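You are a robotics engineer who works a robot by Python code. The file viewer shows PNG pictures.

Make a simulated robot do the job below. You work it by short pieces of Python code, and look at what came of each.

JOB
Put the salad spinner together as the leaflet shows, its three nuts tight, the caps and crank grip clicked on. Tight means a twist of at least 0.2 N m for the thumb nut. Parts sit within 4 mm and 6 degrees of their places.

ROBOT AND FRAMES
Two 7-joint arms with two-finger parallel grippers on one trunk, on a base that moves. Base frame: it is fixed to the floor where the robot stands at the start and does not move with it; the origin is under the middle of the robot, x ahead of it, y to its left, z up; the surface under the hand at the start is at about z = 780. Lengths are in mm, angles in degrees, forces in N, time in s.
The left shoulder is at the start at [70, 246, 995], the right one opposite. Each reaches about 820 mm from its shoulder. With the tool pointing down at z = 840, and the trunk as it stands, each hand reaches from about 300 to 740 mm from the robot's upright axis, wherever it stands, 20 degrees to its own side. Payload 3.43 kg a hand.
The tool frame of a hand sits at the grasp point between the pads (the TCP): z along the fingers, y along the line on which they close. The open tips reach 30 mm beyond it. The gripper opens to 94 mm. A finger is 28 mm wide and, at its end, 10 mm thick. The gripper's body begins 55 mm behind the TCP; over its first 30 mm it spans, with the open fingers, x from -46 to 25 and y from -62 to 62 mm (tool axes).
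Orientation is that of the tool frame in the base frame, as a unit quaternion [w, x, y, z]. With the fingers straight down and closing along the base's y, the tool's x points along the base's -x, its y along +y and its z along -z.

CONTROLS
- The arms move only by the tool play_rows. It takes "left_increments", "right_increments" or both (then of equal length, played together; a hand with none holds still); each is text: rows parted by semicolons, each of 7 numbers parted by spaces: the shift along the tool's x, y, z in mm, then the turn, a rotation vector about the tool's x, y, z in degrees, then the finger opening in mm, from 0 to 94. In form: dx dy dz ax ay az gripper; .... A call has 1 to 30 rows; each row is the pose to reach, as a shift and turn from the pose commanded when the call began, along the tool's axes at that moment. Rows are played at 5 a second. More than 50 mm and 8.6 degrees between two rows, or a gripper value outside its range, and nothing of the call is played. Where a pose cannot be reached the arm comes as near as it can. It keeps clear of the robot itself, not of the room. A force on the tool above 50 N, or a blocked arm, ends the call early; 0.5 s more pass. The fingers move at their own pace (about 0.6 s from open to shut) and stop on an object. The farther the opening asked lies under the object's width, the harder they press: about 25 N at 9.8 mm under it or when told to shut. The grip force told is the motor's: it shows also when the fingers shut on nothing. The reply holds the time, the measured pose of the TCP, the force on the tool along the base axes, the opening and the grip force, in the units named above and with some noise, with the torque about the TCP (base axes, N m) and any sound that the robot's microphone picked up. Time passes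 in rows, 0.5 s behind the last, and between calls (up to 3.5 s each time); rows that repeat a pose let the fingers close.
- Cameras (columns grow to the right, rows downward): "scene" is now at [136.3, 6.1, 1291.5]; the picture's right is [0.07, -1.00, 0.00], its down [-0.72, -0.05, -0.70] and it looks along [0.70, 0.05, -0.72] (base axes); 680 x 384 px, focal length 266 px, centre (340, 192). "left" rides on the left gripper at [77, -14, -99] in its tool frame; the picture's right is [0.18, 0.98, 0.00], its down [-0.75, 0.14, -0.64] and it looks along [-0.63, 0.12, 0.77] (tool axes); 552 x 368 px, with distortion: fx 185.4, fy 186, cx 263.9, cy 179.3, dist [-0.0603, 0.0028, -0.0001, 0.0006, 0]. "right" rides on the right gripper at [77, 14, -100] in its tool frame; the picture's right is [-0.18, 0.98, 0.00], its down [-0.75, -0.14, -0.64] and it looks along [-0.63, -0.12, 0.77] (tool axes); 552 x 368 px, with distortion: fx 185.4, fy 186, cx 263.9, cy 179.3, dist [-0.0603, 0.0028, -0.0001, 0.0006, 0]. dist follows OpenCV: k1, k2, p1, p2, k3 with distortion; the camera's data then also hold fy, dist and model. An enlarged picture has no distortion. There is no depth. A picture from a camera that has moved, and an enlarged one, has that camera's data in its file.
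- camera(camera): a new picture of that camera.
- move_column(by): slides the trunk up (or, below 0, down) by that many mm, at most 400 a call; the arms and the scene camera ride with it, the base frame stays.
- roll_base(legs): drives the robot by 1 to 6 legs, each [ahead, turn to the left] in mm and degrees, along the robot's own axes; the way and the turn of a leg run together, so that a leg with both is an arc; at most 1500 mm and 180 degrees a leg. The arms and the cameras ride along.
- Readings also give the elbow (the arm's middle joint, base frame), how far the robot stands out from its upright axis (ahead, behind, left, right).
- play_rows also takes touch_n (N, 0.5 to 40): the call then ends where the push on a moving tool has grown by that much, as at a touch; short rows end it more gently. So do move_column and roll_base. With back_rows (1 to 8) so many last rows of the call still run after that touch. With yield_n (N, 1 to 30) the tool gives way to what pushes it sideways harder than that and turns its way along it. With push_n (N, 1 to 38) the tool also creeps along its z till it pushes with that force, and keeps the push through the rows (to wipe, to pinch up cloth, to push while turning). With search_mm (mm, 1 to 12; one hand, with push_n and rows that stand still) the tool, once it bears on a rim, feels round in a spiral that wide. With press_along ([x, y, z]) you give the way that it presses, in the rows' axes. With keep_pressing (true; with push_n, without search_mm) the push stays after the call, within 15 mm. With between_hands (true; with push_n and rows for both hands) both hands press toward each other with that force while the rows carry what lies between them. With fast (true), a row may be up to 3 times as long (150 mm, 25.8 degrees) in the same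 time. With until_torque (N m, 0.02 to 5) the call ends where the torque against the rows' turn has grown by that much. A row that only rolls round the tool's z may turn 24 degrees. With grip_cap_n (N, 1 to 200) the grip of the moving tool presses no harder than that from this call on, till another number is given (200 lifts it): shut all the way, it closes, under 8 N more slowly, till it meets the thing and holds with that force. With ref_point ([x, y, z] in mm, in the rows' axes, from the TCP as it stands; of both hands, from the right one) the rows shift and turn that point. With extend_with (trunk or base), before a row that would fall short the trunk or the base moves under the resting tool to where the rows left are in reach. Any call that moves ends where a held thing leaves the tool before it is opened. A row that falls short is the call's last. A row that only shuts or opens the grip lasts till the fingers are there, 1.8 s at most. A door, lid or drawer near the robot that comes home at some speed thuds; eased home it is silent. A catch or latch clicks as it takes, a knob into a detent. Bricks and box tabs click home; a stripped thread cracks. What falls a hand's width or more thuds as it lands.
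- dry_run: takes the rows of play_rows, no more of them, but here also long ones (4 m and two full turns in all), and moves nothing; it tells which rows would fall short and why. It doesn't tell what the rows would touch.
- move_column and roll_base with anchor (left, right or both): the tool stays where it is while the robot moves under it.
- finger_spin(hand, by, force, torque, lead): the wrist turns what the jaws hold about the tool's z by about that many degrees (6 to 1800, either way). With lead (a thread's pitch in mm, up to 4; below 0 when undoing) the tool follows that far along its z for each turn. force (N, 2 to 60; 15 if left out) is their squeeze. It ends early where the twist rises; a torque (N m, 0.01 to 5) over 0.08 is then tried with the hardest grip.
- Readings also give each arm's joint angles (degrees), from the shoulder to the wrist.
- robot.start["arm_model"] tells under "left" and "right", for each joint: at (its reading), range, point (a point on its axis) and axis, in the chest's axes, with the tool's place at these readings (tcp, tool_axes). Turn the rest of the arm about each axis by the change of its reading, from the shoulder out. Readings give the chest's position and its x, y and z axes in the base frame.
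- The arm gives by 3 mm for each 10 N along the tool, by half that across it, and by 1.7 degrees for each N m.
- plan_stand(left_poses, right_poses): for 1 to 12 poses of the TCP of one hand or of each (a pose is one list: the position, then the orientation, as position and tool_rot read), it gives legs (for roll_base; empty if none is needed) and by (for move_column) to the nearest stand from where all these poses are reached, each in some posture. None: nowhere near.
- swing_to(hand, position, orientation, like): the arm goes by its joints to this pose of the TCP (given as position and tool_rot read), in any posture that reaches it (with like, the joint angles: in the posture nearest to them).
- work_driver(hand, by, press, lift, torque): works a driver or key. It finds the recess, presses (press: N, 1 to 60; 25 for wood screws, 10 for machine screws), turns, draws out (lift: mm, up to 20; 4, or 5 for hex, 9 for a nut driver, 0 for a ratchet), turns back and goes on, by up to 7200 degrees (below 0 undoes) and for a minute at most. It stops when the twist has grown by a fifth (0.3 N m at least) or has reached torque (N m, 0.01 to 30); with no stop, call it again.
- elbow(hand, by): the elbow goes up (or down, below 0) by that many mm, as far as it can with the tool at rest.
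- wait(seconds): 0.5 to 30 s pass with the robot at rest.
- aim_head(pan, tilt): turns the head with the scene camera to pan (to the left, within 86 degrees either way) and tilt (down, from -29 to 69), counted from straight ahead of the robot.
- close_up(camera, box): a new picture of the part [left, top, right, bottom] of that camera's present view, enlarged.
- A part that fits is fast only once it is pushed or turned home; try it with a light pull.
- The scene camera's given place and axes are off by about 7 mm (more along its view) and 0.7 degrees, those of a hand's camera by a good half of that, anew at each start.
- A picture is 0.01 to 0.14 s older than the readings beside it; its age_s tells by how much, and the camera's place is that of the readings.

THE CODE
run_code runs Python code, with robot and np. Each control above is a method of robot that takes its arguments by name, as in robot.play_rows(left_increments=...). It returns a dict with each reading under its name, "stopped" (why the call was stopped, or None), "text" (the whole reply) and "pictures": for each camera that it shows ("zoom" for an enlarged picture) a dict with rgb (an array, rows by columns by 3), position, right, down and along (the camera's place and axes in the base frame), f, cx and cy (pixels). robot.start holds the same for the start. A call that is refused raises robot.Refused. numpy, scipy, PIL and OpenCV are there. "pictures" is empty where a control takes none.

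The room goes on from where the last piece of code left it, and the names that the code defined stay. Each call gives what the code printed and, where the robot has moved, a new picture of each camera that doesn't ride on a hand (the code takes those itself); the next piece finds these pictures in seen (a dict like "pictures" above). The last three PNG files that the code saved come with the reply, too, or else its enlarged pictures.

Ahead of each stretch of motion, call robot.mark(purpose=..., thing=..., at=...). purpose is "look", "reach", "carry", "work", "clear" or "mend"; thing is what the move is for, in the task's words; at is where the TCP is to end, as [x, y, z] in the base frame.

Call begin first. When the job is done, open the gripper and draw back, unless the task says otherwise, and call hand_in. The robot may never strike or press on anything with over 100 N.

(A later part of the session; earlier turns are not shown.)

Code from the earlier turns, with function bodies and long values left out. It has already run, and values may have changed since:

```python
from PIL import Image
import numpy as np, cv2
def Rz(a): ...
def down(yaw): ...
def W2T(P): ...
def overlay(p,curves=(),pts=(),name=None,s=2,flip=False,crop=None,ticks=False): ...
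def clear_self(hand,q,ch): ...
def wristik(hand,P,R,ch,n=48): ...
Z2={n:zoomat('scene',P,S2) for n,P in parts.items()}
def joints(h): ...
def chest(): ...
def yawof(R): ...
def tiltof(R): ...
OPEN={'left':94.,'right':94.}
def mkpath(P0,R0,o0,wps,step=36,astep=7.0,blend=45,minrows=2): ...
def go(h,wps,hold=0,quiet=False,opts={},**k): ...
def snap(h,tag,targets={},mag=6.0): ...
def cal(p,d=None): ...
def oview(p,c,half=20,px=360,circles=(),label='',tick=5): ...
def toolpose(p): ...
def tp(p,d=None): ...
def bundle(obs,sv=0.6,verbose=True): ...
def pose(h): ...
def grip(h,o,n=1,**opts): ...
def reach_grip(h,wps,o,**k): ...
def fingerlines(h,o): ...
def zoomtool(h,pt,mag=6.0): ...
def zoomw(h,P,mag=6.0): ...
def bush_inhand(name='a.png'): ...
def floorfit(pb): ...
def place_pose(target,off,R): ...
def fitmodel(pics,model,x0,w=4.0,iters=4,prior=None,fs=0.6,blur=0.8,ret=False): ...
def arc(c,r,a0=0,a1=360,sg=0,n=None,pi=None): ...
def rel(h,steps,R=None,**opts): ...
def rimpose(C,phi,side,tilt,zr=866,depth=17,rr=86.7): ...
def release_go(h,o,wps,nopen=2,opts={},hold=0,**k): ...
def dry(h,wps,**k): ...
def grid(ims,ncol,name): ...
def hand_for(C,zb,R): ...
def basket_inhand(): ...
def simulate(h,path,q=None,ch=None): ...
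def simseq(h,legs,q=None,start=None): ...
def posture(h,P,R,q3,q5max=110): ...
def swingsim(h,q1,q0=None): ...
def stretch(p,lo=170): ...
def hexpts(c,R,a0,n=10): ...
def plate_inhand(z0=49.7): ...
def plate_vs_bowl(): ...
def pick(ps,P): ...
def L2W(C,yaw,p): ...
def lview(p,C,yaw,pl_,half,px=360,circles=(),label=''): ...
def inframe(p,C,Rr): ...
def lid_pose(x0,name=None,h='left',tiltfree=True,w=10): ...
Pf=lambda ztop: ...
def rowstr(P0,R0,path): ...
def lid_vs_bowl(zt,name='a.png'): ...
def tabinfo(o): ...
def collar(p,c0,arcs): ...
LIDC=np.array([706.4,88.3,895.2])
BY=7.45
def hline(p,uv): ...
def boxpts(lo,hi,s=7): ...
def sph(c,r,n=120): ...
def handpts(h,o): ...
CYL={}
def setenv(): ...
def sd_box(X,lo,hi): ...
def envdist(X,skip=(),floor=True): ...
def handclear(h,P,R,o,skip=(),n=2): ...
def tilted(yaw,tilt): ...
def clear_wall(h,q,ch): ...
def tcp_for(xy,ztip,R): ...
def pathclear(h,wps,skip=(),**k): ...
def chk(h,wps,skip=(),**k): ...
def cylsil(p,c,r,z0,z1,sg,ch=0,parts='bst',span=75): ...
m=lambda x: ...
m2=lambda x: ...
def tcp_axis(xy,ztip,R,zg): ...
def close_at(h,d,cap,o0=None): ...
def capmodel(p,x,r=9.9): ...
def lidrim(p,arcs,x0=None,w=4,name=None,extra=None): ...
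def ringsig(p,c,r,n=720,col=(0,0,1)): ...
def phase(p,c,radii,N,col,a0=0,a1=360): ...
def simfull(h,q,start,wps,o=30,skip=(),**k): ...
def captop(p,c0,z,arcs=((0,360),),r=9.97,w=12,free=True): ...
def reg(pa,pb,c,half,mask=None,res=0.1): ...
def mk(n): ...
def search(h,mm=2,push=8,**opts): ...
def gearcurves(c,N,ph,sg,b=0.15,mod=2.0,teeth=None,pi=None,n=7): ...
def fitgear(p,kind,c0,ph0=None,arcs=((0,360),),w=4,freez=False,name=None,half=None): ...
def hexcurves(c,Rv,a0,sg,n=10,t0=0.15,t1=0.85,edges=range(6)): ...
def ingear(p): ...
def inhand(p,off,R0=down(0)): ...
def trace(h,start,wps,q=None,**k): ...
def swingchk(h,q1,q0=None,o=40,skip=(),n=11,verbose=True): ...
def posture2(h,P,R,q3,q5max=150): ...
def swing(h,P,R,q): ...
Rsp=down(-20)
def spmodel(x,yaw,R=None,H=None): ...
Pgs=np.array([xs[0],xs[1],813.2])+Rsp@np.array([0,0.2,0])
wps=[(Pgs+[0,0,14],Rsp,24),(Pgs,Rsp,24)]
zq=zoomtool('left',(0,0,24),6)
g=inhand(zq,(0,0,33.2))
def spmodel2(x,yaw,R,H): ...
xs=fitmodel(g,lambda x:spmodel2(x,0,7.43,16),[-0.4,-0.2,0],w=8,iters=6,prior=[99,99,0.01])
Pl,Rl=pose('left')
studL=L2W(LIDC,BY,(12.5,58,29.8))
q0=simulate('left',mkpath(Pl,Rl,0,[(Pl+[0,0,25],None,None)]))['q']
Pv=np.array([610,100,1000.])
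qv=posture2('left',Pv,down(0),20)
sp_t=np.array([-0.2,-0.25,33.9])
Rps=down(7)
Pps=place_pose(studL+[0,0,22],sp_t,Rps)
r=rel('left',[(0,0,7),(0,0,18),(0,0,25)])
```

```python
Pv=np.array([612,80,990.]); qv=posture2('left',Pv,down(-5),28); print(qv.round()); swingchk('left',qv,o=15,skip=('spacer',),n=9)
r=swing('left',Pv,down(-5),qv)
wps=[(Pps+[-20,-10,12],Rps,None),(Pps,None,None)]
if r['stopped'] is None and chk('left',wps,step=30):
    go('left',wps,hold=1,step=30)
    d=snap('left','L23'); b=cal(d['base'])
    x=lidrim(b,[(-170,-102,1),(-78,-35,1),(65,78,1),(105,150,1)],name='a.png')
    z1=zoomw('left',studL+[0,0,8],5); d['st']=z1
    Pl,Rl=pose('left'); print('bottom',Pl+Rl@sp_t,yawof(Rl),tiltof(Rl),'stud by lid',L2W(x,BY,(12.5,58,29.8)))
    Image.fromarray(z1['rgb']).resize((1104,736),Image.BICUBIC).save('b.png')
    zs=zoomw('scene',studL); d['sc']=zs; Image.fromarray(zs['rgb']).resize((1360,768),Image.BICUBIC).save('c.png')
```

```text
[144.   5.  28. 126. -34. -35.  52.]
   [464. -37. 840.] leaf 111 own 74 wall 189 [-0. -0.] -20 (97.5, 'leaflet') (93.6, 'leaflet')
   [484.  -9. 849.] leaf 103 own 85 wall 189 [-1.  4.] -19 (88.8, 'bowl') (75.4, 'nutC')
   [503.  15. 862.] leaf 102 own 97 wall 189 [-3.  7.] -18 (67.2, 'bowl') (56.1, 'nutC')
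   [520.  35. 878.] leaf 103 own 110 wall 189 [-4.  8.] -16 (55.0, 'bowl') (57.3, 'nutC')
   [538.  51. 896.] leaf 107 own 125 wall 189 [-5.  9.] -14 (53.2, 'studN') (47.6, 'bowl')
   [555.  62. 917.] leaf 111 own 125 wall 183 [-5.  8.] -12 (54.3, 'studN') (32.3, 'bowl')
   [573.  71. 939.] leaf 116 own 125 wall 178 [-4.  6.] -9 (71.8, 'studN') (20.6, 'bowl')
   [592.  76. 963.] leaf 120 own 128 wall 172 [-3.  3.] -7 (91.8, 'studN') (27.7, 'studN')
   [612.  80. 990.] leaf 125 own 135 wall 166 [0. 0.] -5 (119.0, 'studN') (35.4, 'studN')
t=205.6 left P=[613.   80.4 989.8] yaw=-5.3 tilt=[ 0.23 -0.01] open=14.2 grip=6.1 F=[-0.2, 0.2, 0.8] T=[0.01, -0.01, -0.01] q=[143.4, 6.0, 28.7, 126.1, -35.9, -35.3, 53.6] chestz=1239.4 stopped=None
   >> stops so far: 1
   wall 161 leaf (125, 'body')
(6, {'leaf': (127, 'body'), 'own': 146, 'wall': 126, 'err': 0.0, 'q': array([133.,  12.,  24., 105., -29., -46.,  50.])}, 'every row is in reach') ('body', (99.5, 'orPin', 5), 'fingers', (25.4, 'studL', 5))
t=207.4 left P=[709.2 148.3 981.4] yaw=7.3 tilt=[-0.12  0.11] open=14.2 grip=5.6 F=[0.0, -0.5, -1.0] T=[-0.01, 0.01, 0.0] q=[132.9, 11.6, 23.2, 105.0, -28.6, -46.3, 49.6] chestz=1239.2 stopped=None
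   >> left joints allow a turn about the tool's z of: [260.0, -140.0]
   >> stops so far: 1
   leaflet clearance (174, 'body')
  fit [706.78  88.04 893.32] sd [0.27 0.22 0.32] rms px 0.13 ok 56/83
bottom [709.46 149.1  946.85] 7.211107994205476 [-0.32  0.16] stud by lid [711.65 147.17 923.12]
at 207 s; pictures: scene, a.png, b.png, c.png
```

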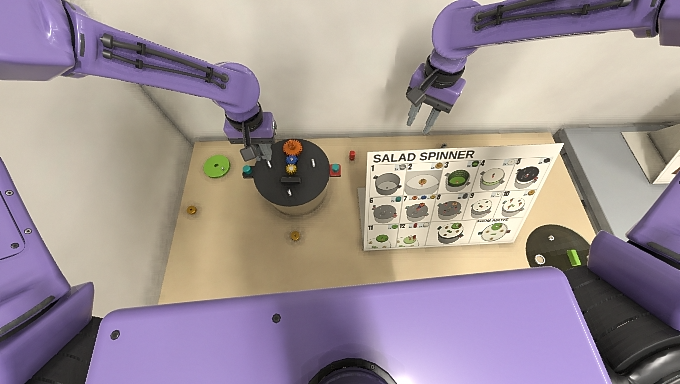

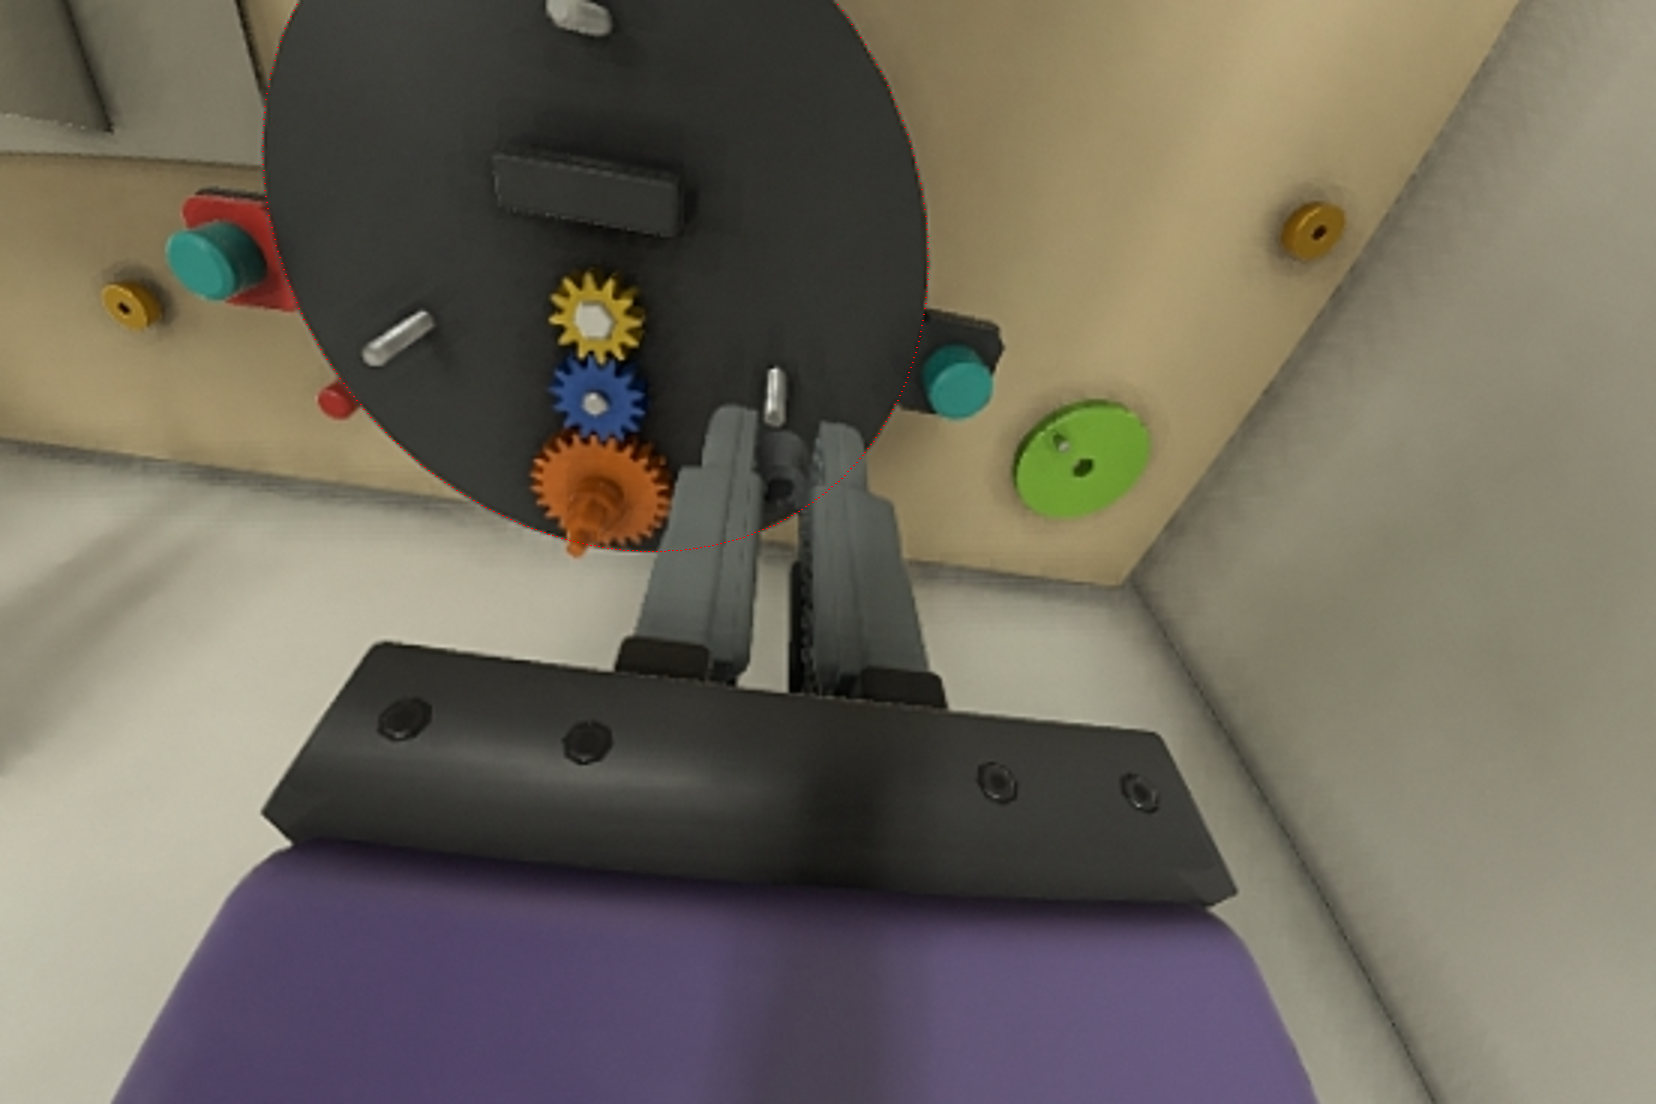

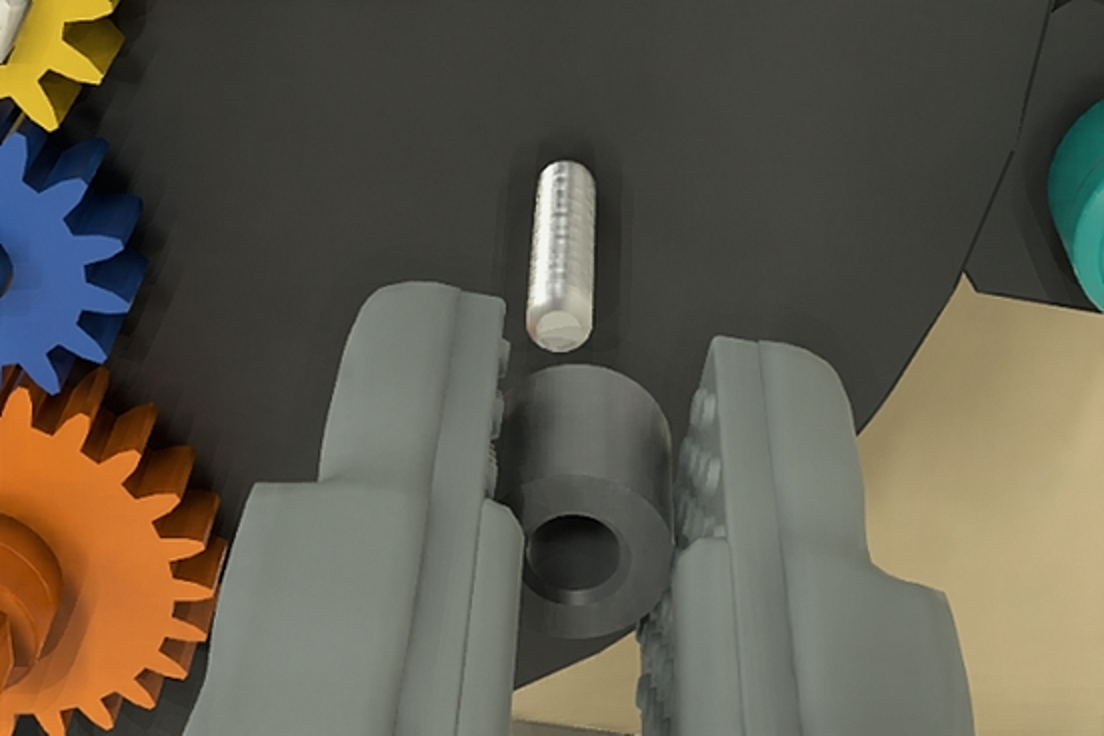

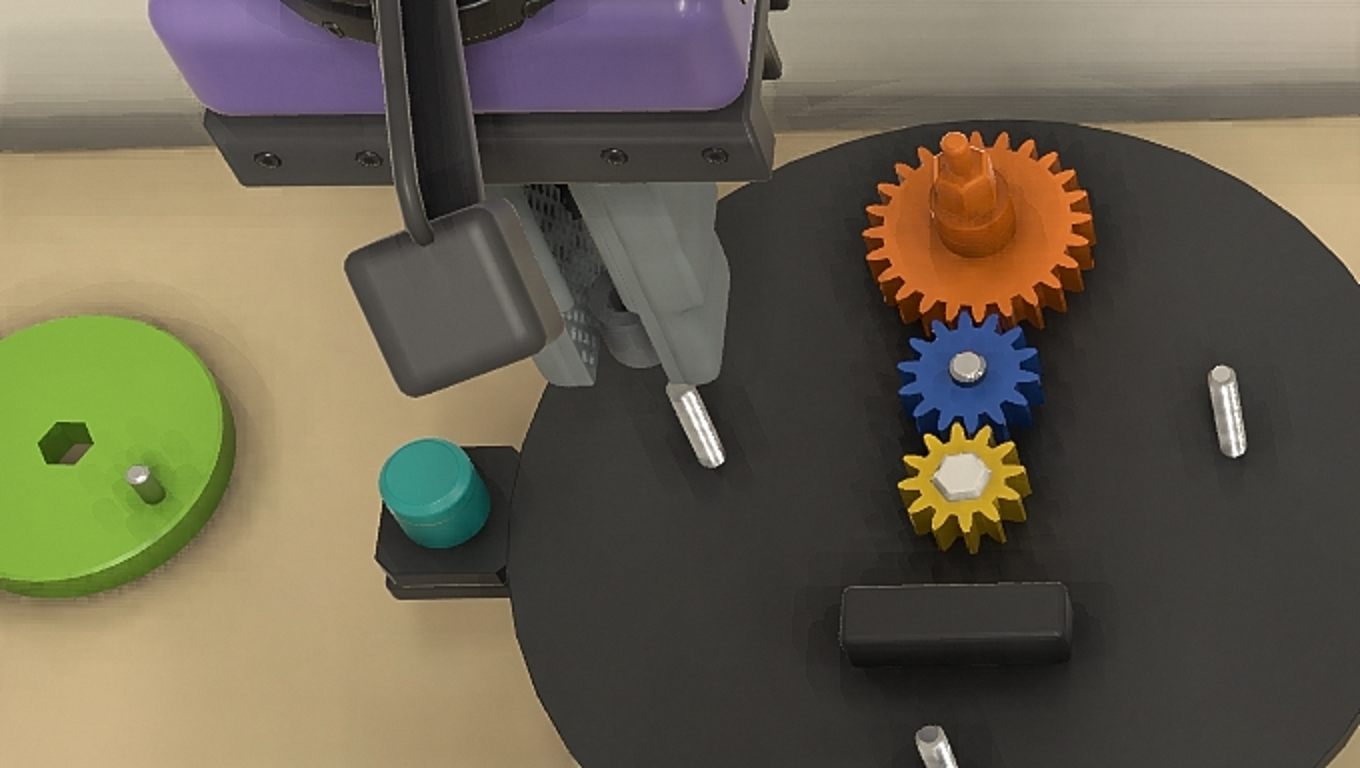

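```python
def studfit(p,c,zl,h0=29.8,parts='bst',name=None,w=8,r0=3.0,zfoot=0):
    m=lambda x:cylsil(p,x[:2],x[2],zl+zfoot,zl+x[3],-1,ch=0.7,parts=parts)
    x=fitmodel(p,m,[c[0],c[1],r0,h0],w=w,iters=6,prior=[99,99,1,3])
    if name: overlay(p,[c_[0] for c_ in m(x)],name=name,s=2)
    return x
g=cal(z1); xs_=studfit(g,(711.65,147.17),x[2],name='a.png')
print('in lid frame',Rz(BY).T@np.r_[xs_[:2]-x[:2],0])
gi=inhand(z1,sp_t); xi=fitmodel(gi,lambda x:spmodel2(x,0,7.43,16),[0,0,0],w=6,iters=6,prior=[99,99,0.01])
for nm,c in (('R',(12.5,-58,0)),('N',(-72,0,0))):
    cw=L2W(x,BY,c); zz=zoomw('left',cw+[0,0,15],6); d['st'+nm]=zz; xx=studfit(cal(zz),cw,x[2],name=nm+'.png'); print(nm,Rz(BY).T@np.r_[xx[:2]-x[:2],0])
```

```text
fit [711.81 147.81   2.96  30.06] sd [0.07 0.03 0.04 0.22] rms px 0.23 ok 102/102
in lid frame [12.74 58.61  0.  ]
  fit [-0.09  0.07 -0.  ] sd [0.03 0.06 0.01] rms px 0.28 ok 71/75
Traceback (most recent call last):
  File "code164", line 10, in <module>
    cw=L2W(x,BY,c); zz=zoomw('left',cw+[0,0,15],6); d['st'+nm]=zz; xx=studfit(cal(zz),cw,x[2],name=nm+'.png'); print(nm,Rz(BY).T@np.r_[xx[:2]-x[:2],0])
                                                                      ~~~~~~~^^^^^^^^^^^^^^^^^^^^^^^^^^^^^^^^
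  File "code164", line 3, in studfit
    x=fitmodel(p,m,[c[0],c[1],r0,h0],w=w,iters=6,prior=[99,99,1,3])
  File "code44", line 24, in fitmodel
    s=least_squares(f,x,loss='soft_l1',f_scale=fs); x=s.x
  File "code44", line 21, in f
    m=model(x); r=[wt*((proj(pics[pi],m[ci][0])-q)*n).sum(1) for ci,pi,q,n,wt in M]
                        ~~~~~~~~~~~~~~~~~~~~~~~^~
ValueError: operands could not be broadcast together with shapes (12,2) (37,2)
at 207 s; pictures: a.png
```

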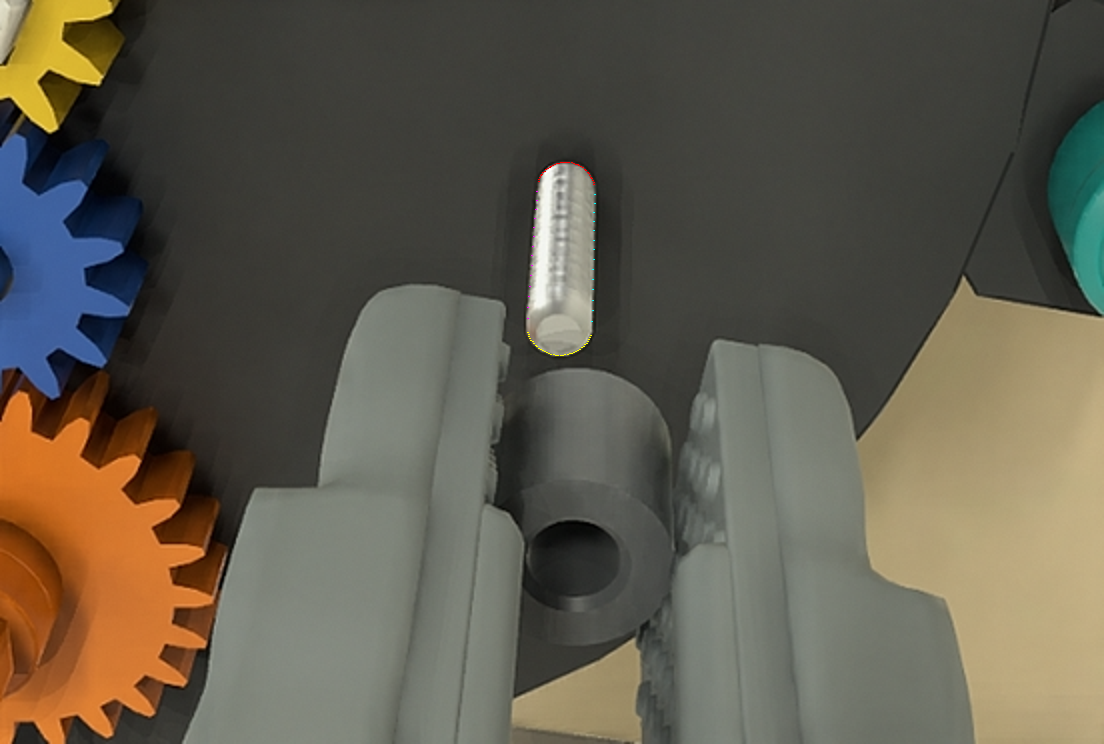

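```python
def studfit(p,c,zl,h0=29.8,parts='bst',name=None,w=8,r0=3.0,zfoot=0,ch=0.7,pr=(1,3)):
    a=np.degrees(np.arctan2(p['position'][1]-c[1],p['position'][0]-c[0]))
    def m(x):
        out=[]
        if 'b' in parts: out.append(arc((x[0],x[1],zl+zfoot),x[2],a-70,a+70,-1))
        if 's' in parts:
            for s_ in (-1,1):
                e=np.array([np.cos(np.radians(a+s_*88)),np.sin(np.radians(a+s_*88)),0]); zz=np.linspace(zl+zfoot+1,zl+(x[3]-2 if 't' in parts else h0),14)
                out.append((np.c_[np.full(14,x[0]),np.full(14,x[1]),zz]+x[2]*e,np.tile(e,(14,1)),-1,None))
        if 't' in parts: out.append(arc((x[0],x[1],zl+x[3]-ch),x[2],a+110,a+250,-1))
        return out
    x=fitmodel(p,m,[c[0],c[1],r0,h0],w=w,iters=6,prior=[99,99,*pr])
    if name: overlay(p,[c_[0] for c_ in m(x)],name=name,s=2)
    return x
for nm,c in (('R',(12.5,-58,0)),):
    cw=L2W(x,BY,c); xx=studfit(cal(d['st'+nm]),cw,x[2]); print(nm,Rz(BY).T@np.r_[xx[:2]-x[:2],0])
sp_t=sp_t+[0.09,0.07,0]
ZB=0.7
st=studfit(g,(711.65,147.5),x[2]+ZB)
Pp=place_pose((st[0],st[1],x[2]+ZB+st[3]+2.5),sp_t,Rps)
go('left',[(Pp,Rps,None)],hold=1,step=12)
d=snap('left','L24'); x2=lidrim(cal(d['base']),[(-170,-102,1),(-78,-35,1),(65,78,1),(105,150,1)])
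z1=zoomw('left',studL+[0,0,-8],5); d['st']=z1
st2=studfit(cal(z1),st[:2]+x2[:2]-x[:2],x2[2]+ZB,h0=16,parts='bs',name='a.png')
Pl,Rl=pose('left'); e=st2[:2]-(Pl+Rl@sp_t)[:2]; print('bottom',Pl+Rl@sp_t,e,tiltof(Rl))
```

```text
fit [727.26  31.94   2.96  30.36] sd [0.05 0.05 0.03 0.12] rms px 0.39 ok 97/98
R [ 13.04 -58.29   0.  ]
  fit [711.51 147.74   2.96  29.92] sd [0.07 0.03 0.04 0.22] rms px 0.19 ok 98/98
t=208.6 left P=[711.4 146.2 961.3] yaw=7.3 tilt=[-0.12  0.11] open=14.2 grip=5.6 F=[-0.3, 0.0, -0.1] T=[0.0, -0.01, 0.01] q=[130.0, 10.1, 22.6, 103.6, -29.7, -43.7, 49.4] chestz=1239.2 stopped=None
   >> left joints allow a turn about the tool's z of: [250.0, -150.0]
   >> stops so far: 1
   leaflet clearance (171, 'body')
  fit [706.89  86.84 893.53] sd [0.27 0.21 0.26] rms px 0.14 ok 57/83
  fit [711.43 146.47   2.96  16.  ] sd [0.06 0.04 0.04 3.  ] rms px 0.22 ok 63/63
bottom [711.55 146.01 927.1 ] [-0.12  0.45] [-0.16  0.23]
at 209 s; pictures: scene, a.png
```

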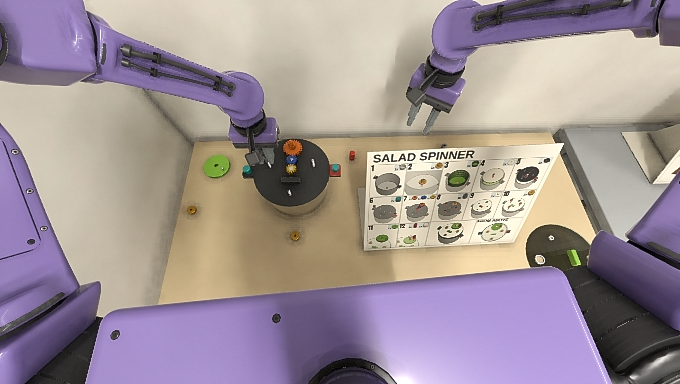

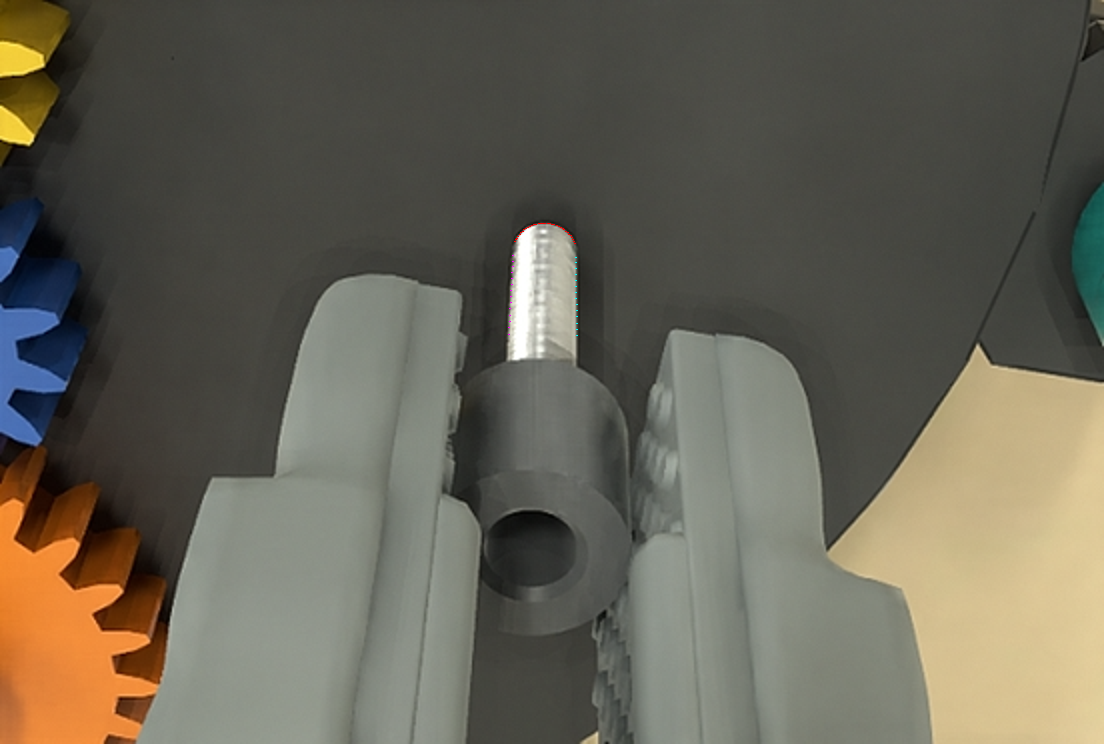

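```python
r=rel('left',[(e[0],e[1],z) for z in (-0.5,-3,-7,-12,-17,-22,-27,-30.5,-32.5,-34)],touch_n=2.5)
d=snap('left','L25'); x2=lidrim(cal(d['base']),[(-170,-102,1),(-78,-35,1),(65,78,1),(105,150,1)])
Pl,Rl=pose('left'); print('bottom',Pl+Rl@sp_t, Rz(BY).T@(Pl+Rl@sp_t-x2))
z1=zoomtool('left',(0,0,24),5); d['st']=z1
gi=inhand(z1,sp_t); xi=fitmodel(gi,lambda x:spmodel2(x,0,7.43,16)[1:],[0,0,0],w=6,iters=6,prior=[99,99,0.01])
Image.fromarray(z1['rgb']).resize((1104,736),Image.BICUBIC).save('b.png')
```

```text
t=211.1 left P=[711.6 146.6 929.8] yaw=7.2 tilt=[-0.12  0.11] open=14.2 grip=5.3 F=[-0.8, 0.2, 1.0] T=[-0.03, -0.01, 0.02] q=[125.5, 8.0, 21.2, 101.6, -31.6, -39.5, 48.8] chestz=1239.2 stopped=stopped in row 10 (left hand): the force on the tool changed by as much as was asked; the commanded pose now lies on the row's line, as far along as the tool got
   >> left joints allow a turn about the tool's z of: [250.0, -150.0]
   >> stops so far: 1
   >> stopped in row 10 (left hand): the force on the tool changed by as much as was asked; the commanded pose now lies on the row's line, as far along as the tool got
  fit [707.33  87.   894.77] sd [0.25 0.19 0.2 ] rms px 0.17 ok 53/83
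bottom [711.99 146.18 896.28] [12.29 58.07  1.51]
  fit [ 0.09  0.05 -0.  ] sd [0.04 0.06 0.01] rms px 0.18 ok 47/48
at 211 s; pictures: scene, b.png
```

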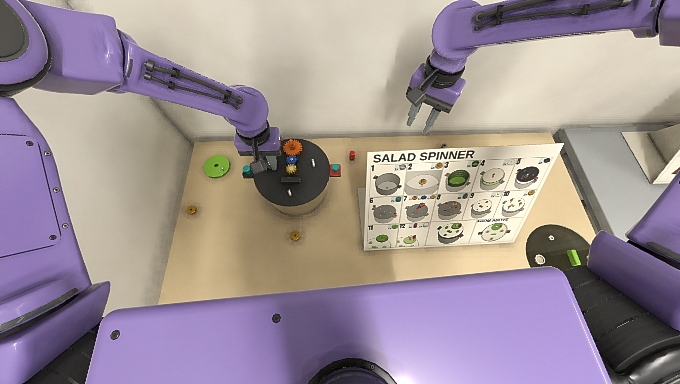

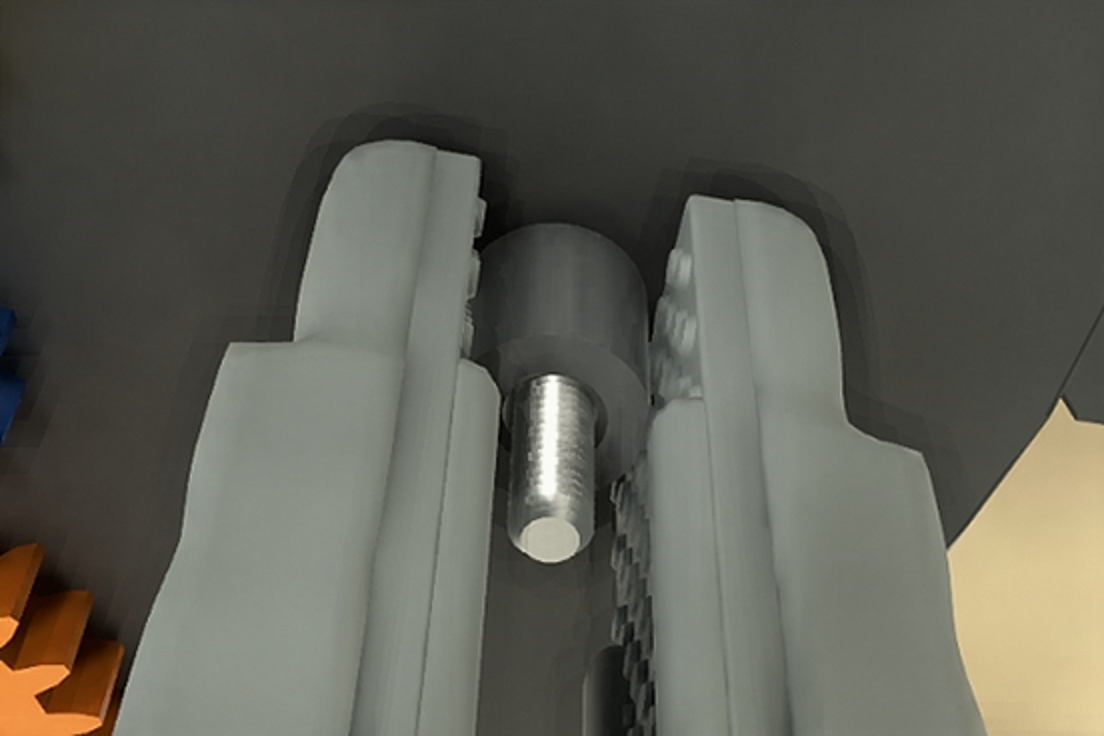

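```python
del CYL['spacer']; CYL['spL']=(studL[0],studL[1],7.5,895,911.5)
def polycurves(c,Rv,a0,N,sg,edges,n=6):
    V=[np.array([c[0]+Rv*np.cos(np.radians(a0+360/N*k)),c[1]+Rv*np.sin(np.radians(a0+360/N*k)),c[2]]) for k in range(N+1)]
    out=[]
    for k in edges:
        k=k%N; P=np.array([V[k]+(V[k+1]-V[k])*t for t in np.linspace(0.15,0.85,n)]); a=np.radians(a0+360/N*(k+.5))
        out.append((P,np.tile([np.cos(a),np.sin(a),0],(n,1)),sg))
    return out
zn=zoomw('scene',(601,380.6,790)); zl=zoomw('left',(601,380.6,790)); zc=zoomw('scene',(558.6,68.2,790)); zB=zoomw('scene',(818.3,-188.5,790))
Z2['nutL2']=zn
Image.fromarray(np.hstack([oview(cal(zn),(601,380.6,791),20,440,label='scene'),oview(cal(zl),(601,380.6,791),20,440,label='left'),oview(cal(zc),(558.6,68.2,791),20,440,label='C')])).save('a.png')
print(W2T(np.array([601,380.6,790])))
ch=chest()
for yy,tl in ((8,0),(98,0),(68,0),(38,0)):
    R=tilted(yy,tl); P=tcp_axis((601,380.6),782.5,R,787)
    S=sorted([q for q in wristik('left',P,R,ch,n=96) if abs(q[4])<150 and q[5]<=0],key=lambda q:q[2])
    print(yy,handclear('left',P,R,34,('nutL',),1))
    for q in [q for q in S if -50<q[2]<10][::4]: print('   ',q.round(),clear_self('left',q,ch),clear_wall('left',q,ch))
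```

```text
[650.15 288.72 790.  ]
8 ([(16.1, 'leftwall')], [(37.2, 'leftwall')])
    [ 92. -21. -48.  99. 111. -56. -68.] 222 -4
    [ 99. -13. -38.  99.  98. -45. -72.] 235 -4
    [106.  -2. -28.  99.  81. -33. -72.] 249 -4
    [111.  11. -18.  99.  51. -21. -59.] 263 -4
    [114.  25.  -8.  99.  -9. -16. -12.] 278 -4
    [115.  39.   2.  99. -52. -25.  23.] 292 -5
98 ([(16.9, 'leftwall')], [(55.1, 'leftwall')])
    [ 92. -21. -48.  99. 111. -56.  22.] 222 9
    [ 99. -13. -38.  99.  98. -45.  18.] 235 9
    [106.  -2. -28.  99.  81. -33.  18.] 249 9
    [111.  11. -18.  99.  51. -21.  31.] 263 9
    [114.  25.  -8.  99.  -9. -16.  78.] 278 9
    [115.  39.   2.  99. -52. -25. 113.] 292 -5
68 ([(15.4, 'leftwall')], [(41.0, 'leftwall')])
    [ 92. -21. -48.  99. 111. -56.  -8.] 222 9
    [ 99. -13. -38.  99.  98. -45. -12.] 235 9
    [106.  -2. -28.  99.  81. -33. -12.] 249 9
    [111.  11. -18.  99.  51. -21.   1.] 263 9
    [114.  25.  -8.  99.  -9. -16.  48.] 278 9
    [115.  39.   2.  99. -52. -25.  83.] 292 -5
38 ([(9.4, 'leftwall')], [(34.5, 'leftwall')])
    [ 92. -21. -48.  99. 111. -56. -38.] 222 -2
    [ 99. -13. -38.  99.  98. -45. -42.] 235 -2
    [106.  -2. -28.  99.  81. -33. -42.] 249 -2
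    [111.  11. -18.  99.  51. -21. -29.] 263 -2
    [114.  25.  -8.  99.  -9. -16.  18.] 278 -2
    [115.  39.   2.  99. -52. -25.  53.] 292 -5
at 211 s; pictures: a.png
```

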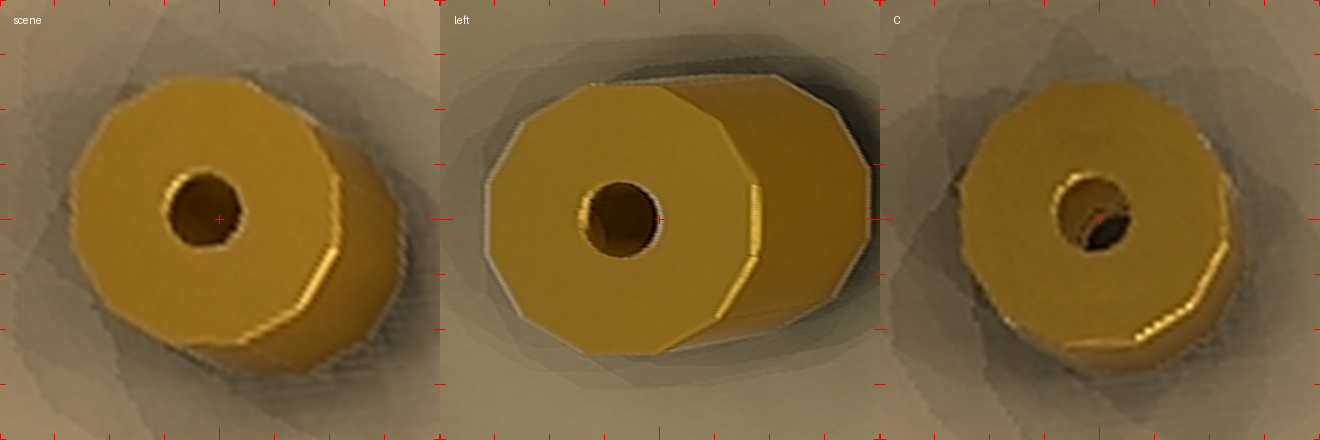

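```python
Pl,Rl=pose('left'); Rn_=down(90); PnL=np.array([601,380.6,812.5])
for Pv,yv in (((650,230,980),40),((630,270,960),60),((690,160,985),10)):
    Pv=np.array(Pv,float)
    wps=[(Pl+[0,0,55],None,28),(Pv,down(yv),34)]
    q0=simfull('left',joints('left'),(Pl,Rl),wps,o=28,skip=('studL','spL'))
    qn=posture2('left',PnL+[0,-12,45],Rn_,-18); print(qn.round()); swingchk('left',qn,q0,o=34,skip=('nutL',),n=9)
simfull('left',qn,(PnL+[0,-12,45],Rn_),[(PnL+[0,0,20],None,None),(PnL,None,None)],skip=('nutL',))
```

```text
8 {'leaf': (172, 'body'), 'own': 198, 'wall': 106, 'err': 0.0, 'q': array([143.,  15.,   7., 117., -25., -35.,  64.])} body (55.3, 'orPin', 935) fingers (8.8, 'bowl', 935)
[120.   9. -18. 106.  43. -21.  30.]
   [653. 234. 981.] leaf 253 own 199 wall 106 [1. 0.] 40 (120.9, 'studL') (40.5, 'capL')
   [645. 243. 962.] leaf 258 own 206 wall 108 [-1. -2.] 46 (104.7, 'capL') (30.0, 'capL')
   [637. 253. 944.] leaf 266 own 214 wall 109 [-3. -4.] 53 (88.7, 'capL') (28.8, 'tab')
   [631. 266. 927.] leaf 275 own 221 wall 110 [-3. -6.] 59 (76.4, 'capL') (32.8, 'tab')
   [626. 281. 911.] leaf 287 own 228 wall 92 [-3. -6.] 66 (68.5, 'capL') (47.0, 'tab')
   [620. 299. 895.] leaf 302 own 235 wall 74 [-2. -6.] 72 (71.3, 'capL') (65.5, 'tab')
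   [615. 320. 881.] leaf 319 own 240 wall 56 [-1. -5.] 79 (63.7, 'leftwall') (86.4, 'crank')
   [608. 343. 869.] leaf 338 own 245 wall 39 [-1. -3.] 84 (45.5, 'leftwall') (83.5, 'leftwall')
   [601. 369. 857.] leaf 359 own 250 wall 21 [0. 0.] 90 (28.3, 'leftwall') (62.6, 'leftwall')
11 {'leaf': (172, 'body'), 'own': 202, 'wall': 101, 'err': 0.0, 'q': array([142.,  15.,  -0., 118., -21., -29.,  72.])} body (55.2, 'orPin', 935) fingers (8.7, 'bowl', 935)
[120.   9. -18. 106.  43. -21.  30.]
   [635. 269. 962.] leaf 269 own 205 wall 102 [1. 0.] 60 (107.1, 'capL') (48.7, 'tab')
   [629. 276. 946.] leaf 276 own 212 wall 104 [-1. -2.] 64 (95.3, 'capL') (47.2, 'tab')
   [624. 285. 932.] leaf 284 own 219 wall 99 [-2. -3.] 68 (86.3, 'capL') (52.7, 'tab')
   [619. 295. 918.] leaf 294 own 225 wall 85 [-2. -4.] 72 (81.7, 'capL') (63.3, 'tab')
   [616. 307. 905.] leaf 305 own 231 wall 72 [-2. -4.] 76 (79.9, 'leftwall') (75.4, 'tab')
   [612. 320. 892.] leaf 317 own 236 wall 59 [-2. -4.] 80 (66.6, 'leftwall') (90.0, 'tab')
   [608. 335. 880.] leaf 330 own 241 wall 46 [-1. -3.] 83 (53.4, 'leftwall') (88.7, 'crank')
   [605. 351. 868.] leaf 344 own 246 wall 34 [-1. -2.] 87 (40.6, 'leftwall') (77.4, 'leftwall')
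   [601. 369. 857.] leaf 359 own 250 wall 21 [0. 0.] 90 (28.3, 'leftwall') (62.6, 'leftwall')
4 {'leaf': (172, 'body'), 'own': 201, 'wall': 123, 'err': 0.0, 'q': array([137.,  13.,  21., 110., -29., -43.,  50.])} body (54.9, 'orPin', 934) fingers (8.3, 'bowl', 934)
[120.   9. -18. 106.  43. -21.  30.]
   [694. 157. 989.] leaf 184 own 200 wall 122 [ 1. -1.] 9 (114.5, 'orPin') (34.5, 'studL')
   [679. 173. 965.] leaf 205 own 208 wall 121 [-2. -4.] 19 (94.4, 'studL') (13.0, 'studL')
   [667. 190. 944.] leaf 229 own 216 wall 121 [-4. -7.] 29 (74.0, 'studL') (13.3, 'capL')
   [656. 210. 924.] leaf 240 own 223 wall 120 [-5. -9.] 39 (63.8, 'capL') (-2.1, 'tab')
   [647. 234. 906.] leaf 255 own 229 wall 120 [-4. -9.] 50 (49.0, 'capL') (1.7, 'tab')
   [637. 261. 890.] leaf 275 own 235 wall 104 [-3. -9.] 60 (42.2, 'capL') (22.4, 'tab')
   [627. 293. 876.] leaf 299 own 241 wall 76 [-2. -7.] 70 (55.7, 'capL') (57.4, 'tab')
   [615. 329. 865.] leaf 327 own 245 wall 48 [-1. -4.] 80 (55.7, 'leftwall') (76.4, 'crank')
   [601. 369. 857.] leaf 359 own 250 wall 21 [0. 0.] 90 (28.3, 'leftwall') (62.6, 'leftwall')
3 {'leaf': (367, 'cam'), 'own': 256, 'wall': 9, 'err': 0.0, 'q': array([112.,  13., -16.,  99.,  43., -19.,  28.])} body (16.4, 'leftwall', 812) fingers (51.0, 'leftwall', 812)
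at 211 s; pictures: none, as the robot has not moved
```

```python
Pv=np.array([642,250,975.]); wps=[(Pl+[0,0,60],None,28),(Pv,down(48),36)]
OPEN['left']=28
if chk('left',wps,skip=('studL','spL')):
    robot.mark(purpose='clear',thing='spacer',at=[float(v) for v in Pv])
    r=release_go('left',28,wps,nopen=2)
    if r['stopped'] is None and joints('left')[2]<15:
        robot.mark(purpose='reach',thing='thumb nut by the side wall',at=[float(v) for v in PnL])
        Pq=PnL+[0,-16,45]; qn=posture2('left',Pq,Rn_,-18); swingchk('left',qn,o=36,skip=('nutL',),n=5)
        swing('left',Pq,Rn_,qn)
        d=snap('left','L26'); zq=zoomw('left',(601,380.6,788),6); d['nut']=zq
        Image.fromarray(zq['rgb']).resize((1104,736),Image.BICUBIC).save('a.png'); Image.fromarray(d['base']['rgb']).resize((1104,736),Image.BICUBIC).save('b.png')
        zs=zoomw('scene',(601,380,950),3); d['sc']=zs; Image.fromarray(zs['rgb']).resize((1360,768),Image.BICUBIC).save('c.png')
else: OPEN['left']=0
```

```text
(9, {'leaf': (172, 'body'), 'own': 201, 'wall': 102, 'err': 0.0, 'q': array([143.,  16.,   4., 118., -23., -33.,  67.])}, 'every row is in reach') ('body', (58.5, 'orPin', 0), 'fingers', (12.4, 'bowl', 0))
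t=214.0 left P=[641.9 250.6 974.1] yaw=48.0 tilt=[ 0.44 -0.43] open=36.2 grip=0.0 F=[-0.3, 0.4, -0.4] T=[0.02, 0.01, 0.02] q=[143.3, 15.8, 3.5, 118.2, -23.1, -32.4, 66.2] chestz=1239.4 stopped=None
   >> left joints allow a turn about the tool's z of: [280.0, -160.0]
   >> stops so far: 1
   leaflet clearance (263, 'cam')
   [642. 250. 974.] leaf 263 own 201 wall 100 [ 1. -0.] 48 (117.7, 'capL') (43.2, 'capL')
   [628. 267. 940.] leaf 275 own 215 wall 106 [-2. -4.] 59 (88.9, 'capL') (38.1, 'tab')
   [618. 291. 909.] leaf 294 own 228 wall 83 [-2. -6.] 70 (74.3, 'capL') (58.5, 'tab')
   [610. 324. 881.] leaf 322 own 239 wall 54 [-1. -4.] 81 (60.9, 'leftwall') (88.3, 'crank')
   [601. 365. 858.] leaf 355 own 247 wall 25 [0. 0.] 90 (32.3, 'leftwall') (66.5, 'leftwall')
t=215.9 left P=[601.5 364.1 857.7] yaw=90.0 tilt=[-0.24 -0.24] open=36.2 grip=0.0 F=[-0.3, -0.5, 0.0] T=[0.01, 0.02, 0.01] q=[120.3, 8.7, -17.7, 106.1, 43.4, -21.2, 30.7] chestz=1239.1 stopped=None
   >> stops so far: 1
   wall 26 leaf (354, 'cam')
at 216 s; pictures: scene, a.png, b.png, c.png
```

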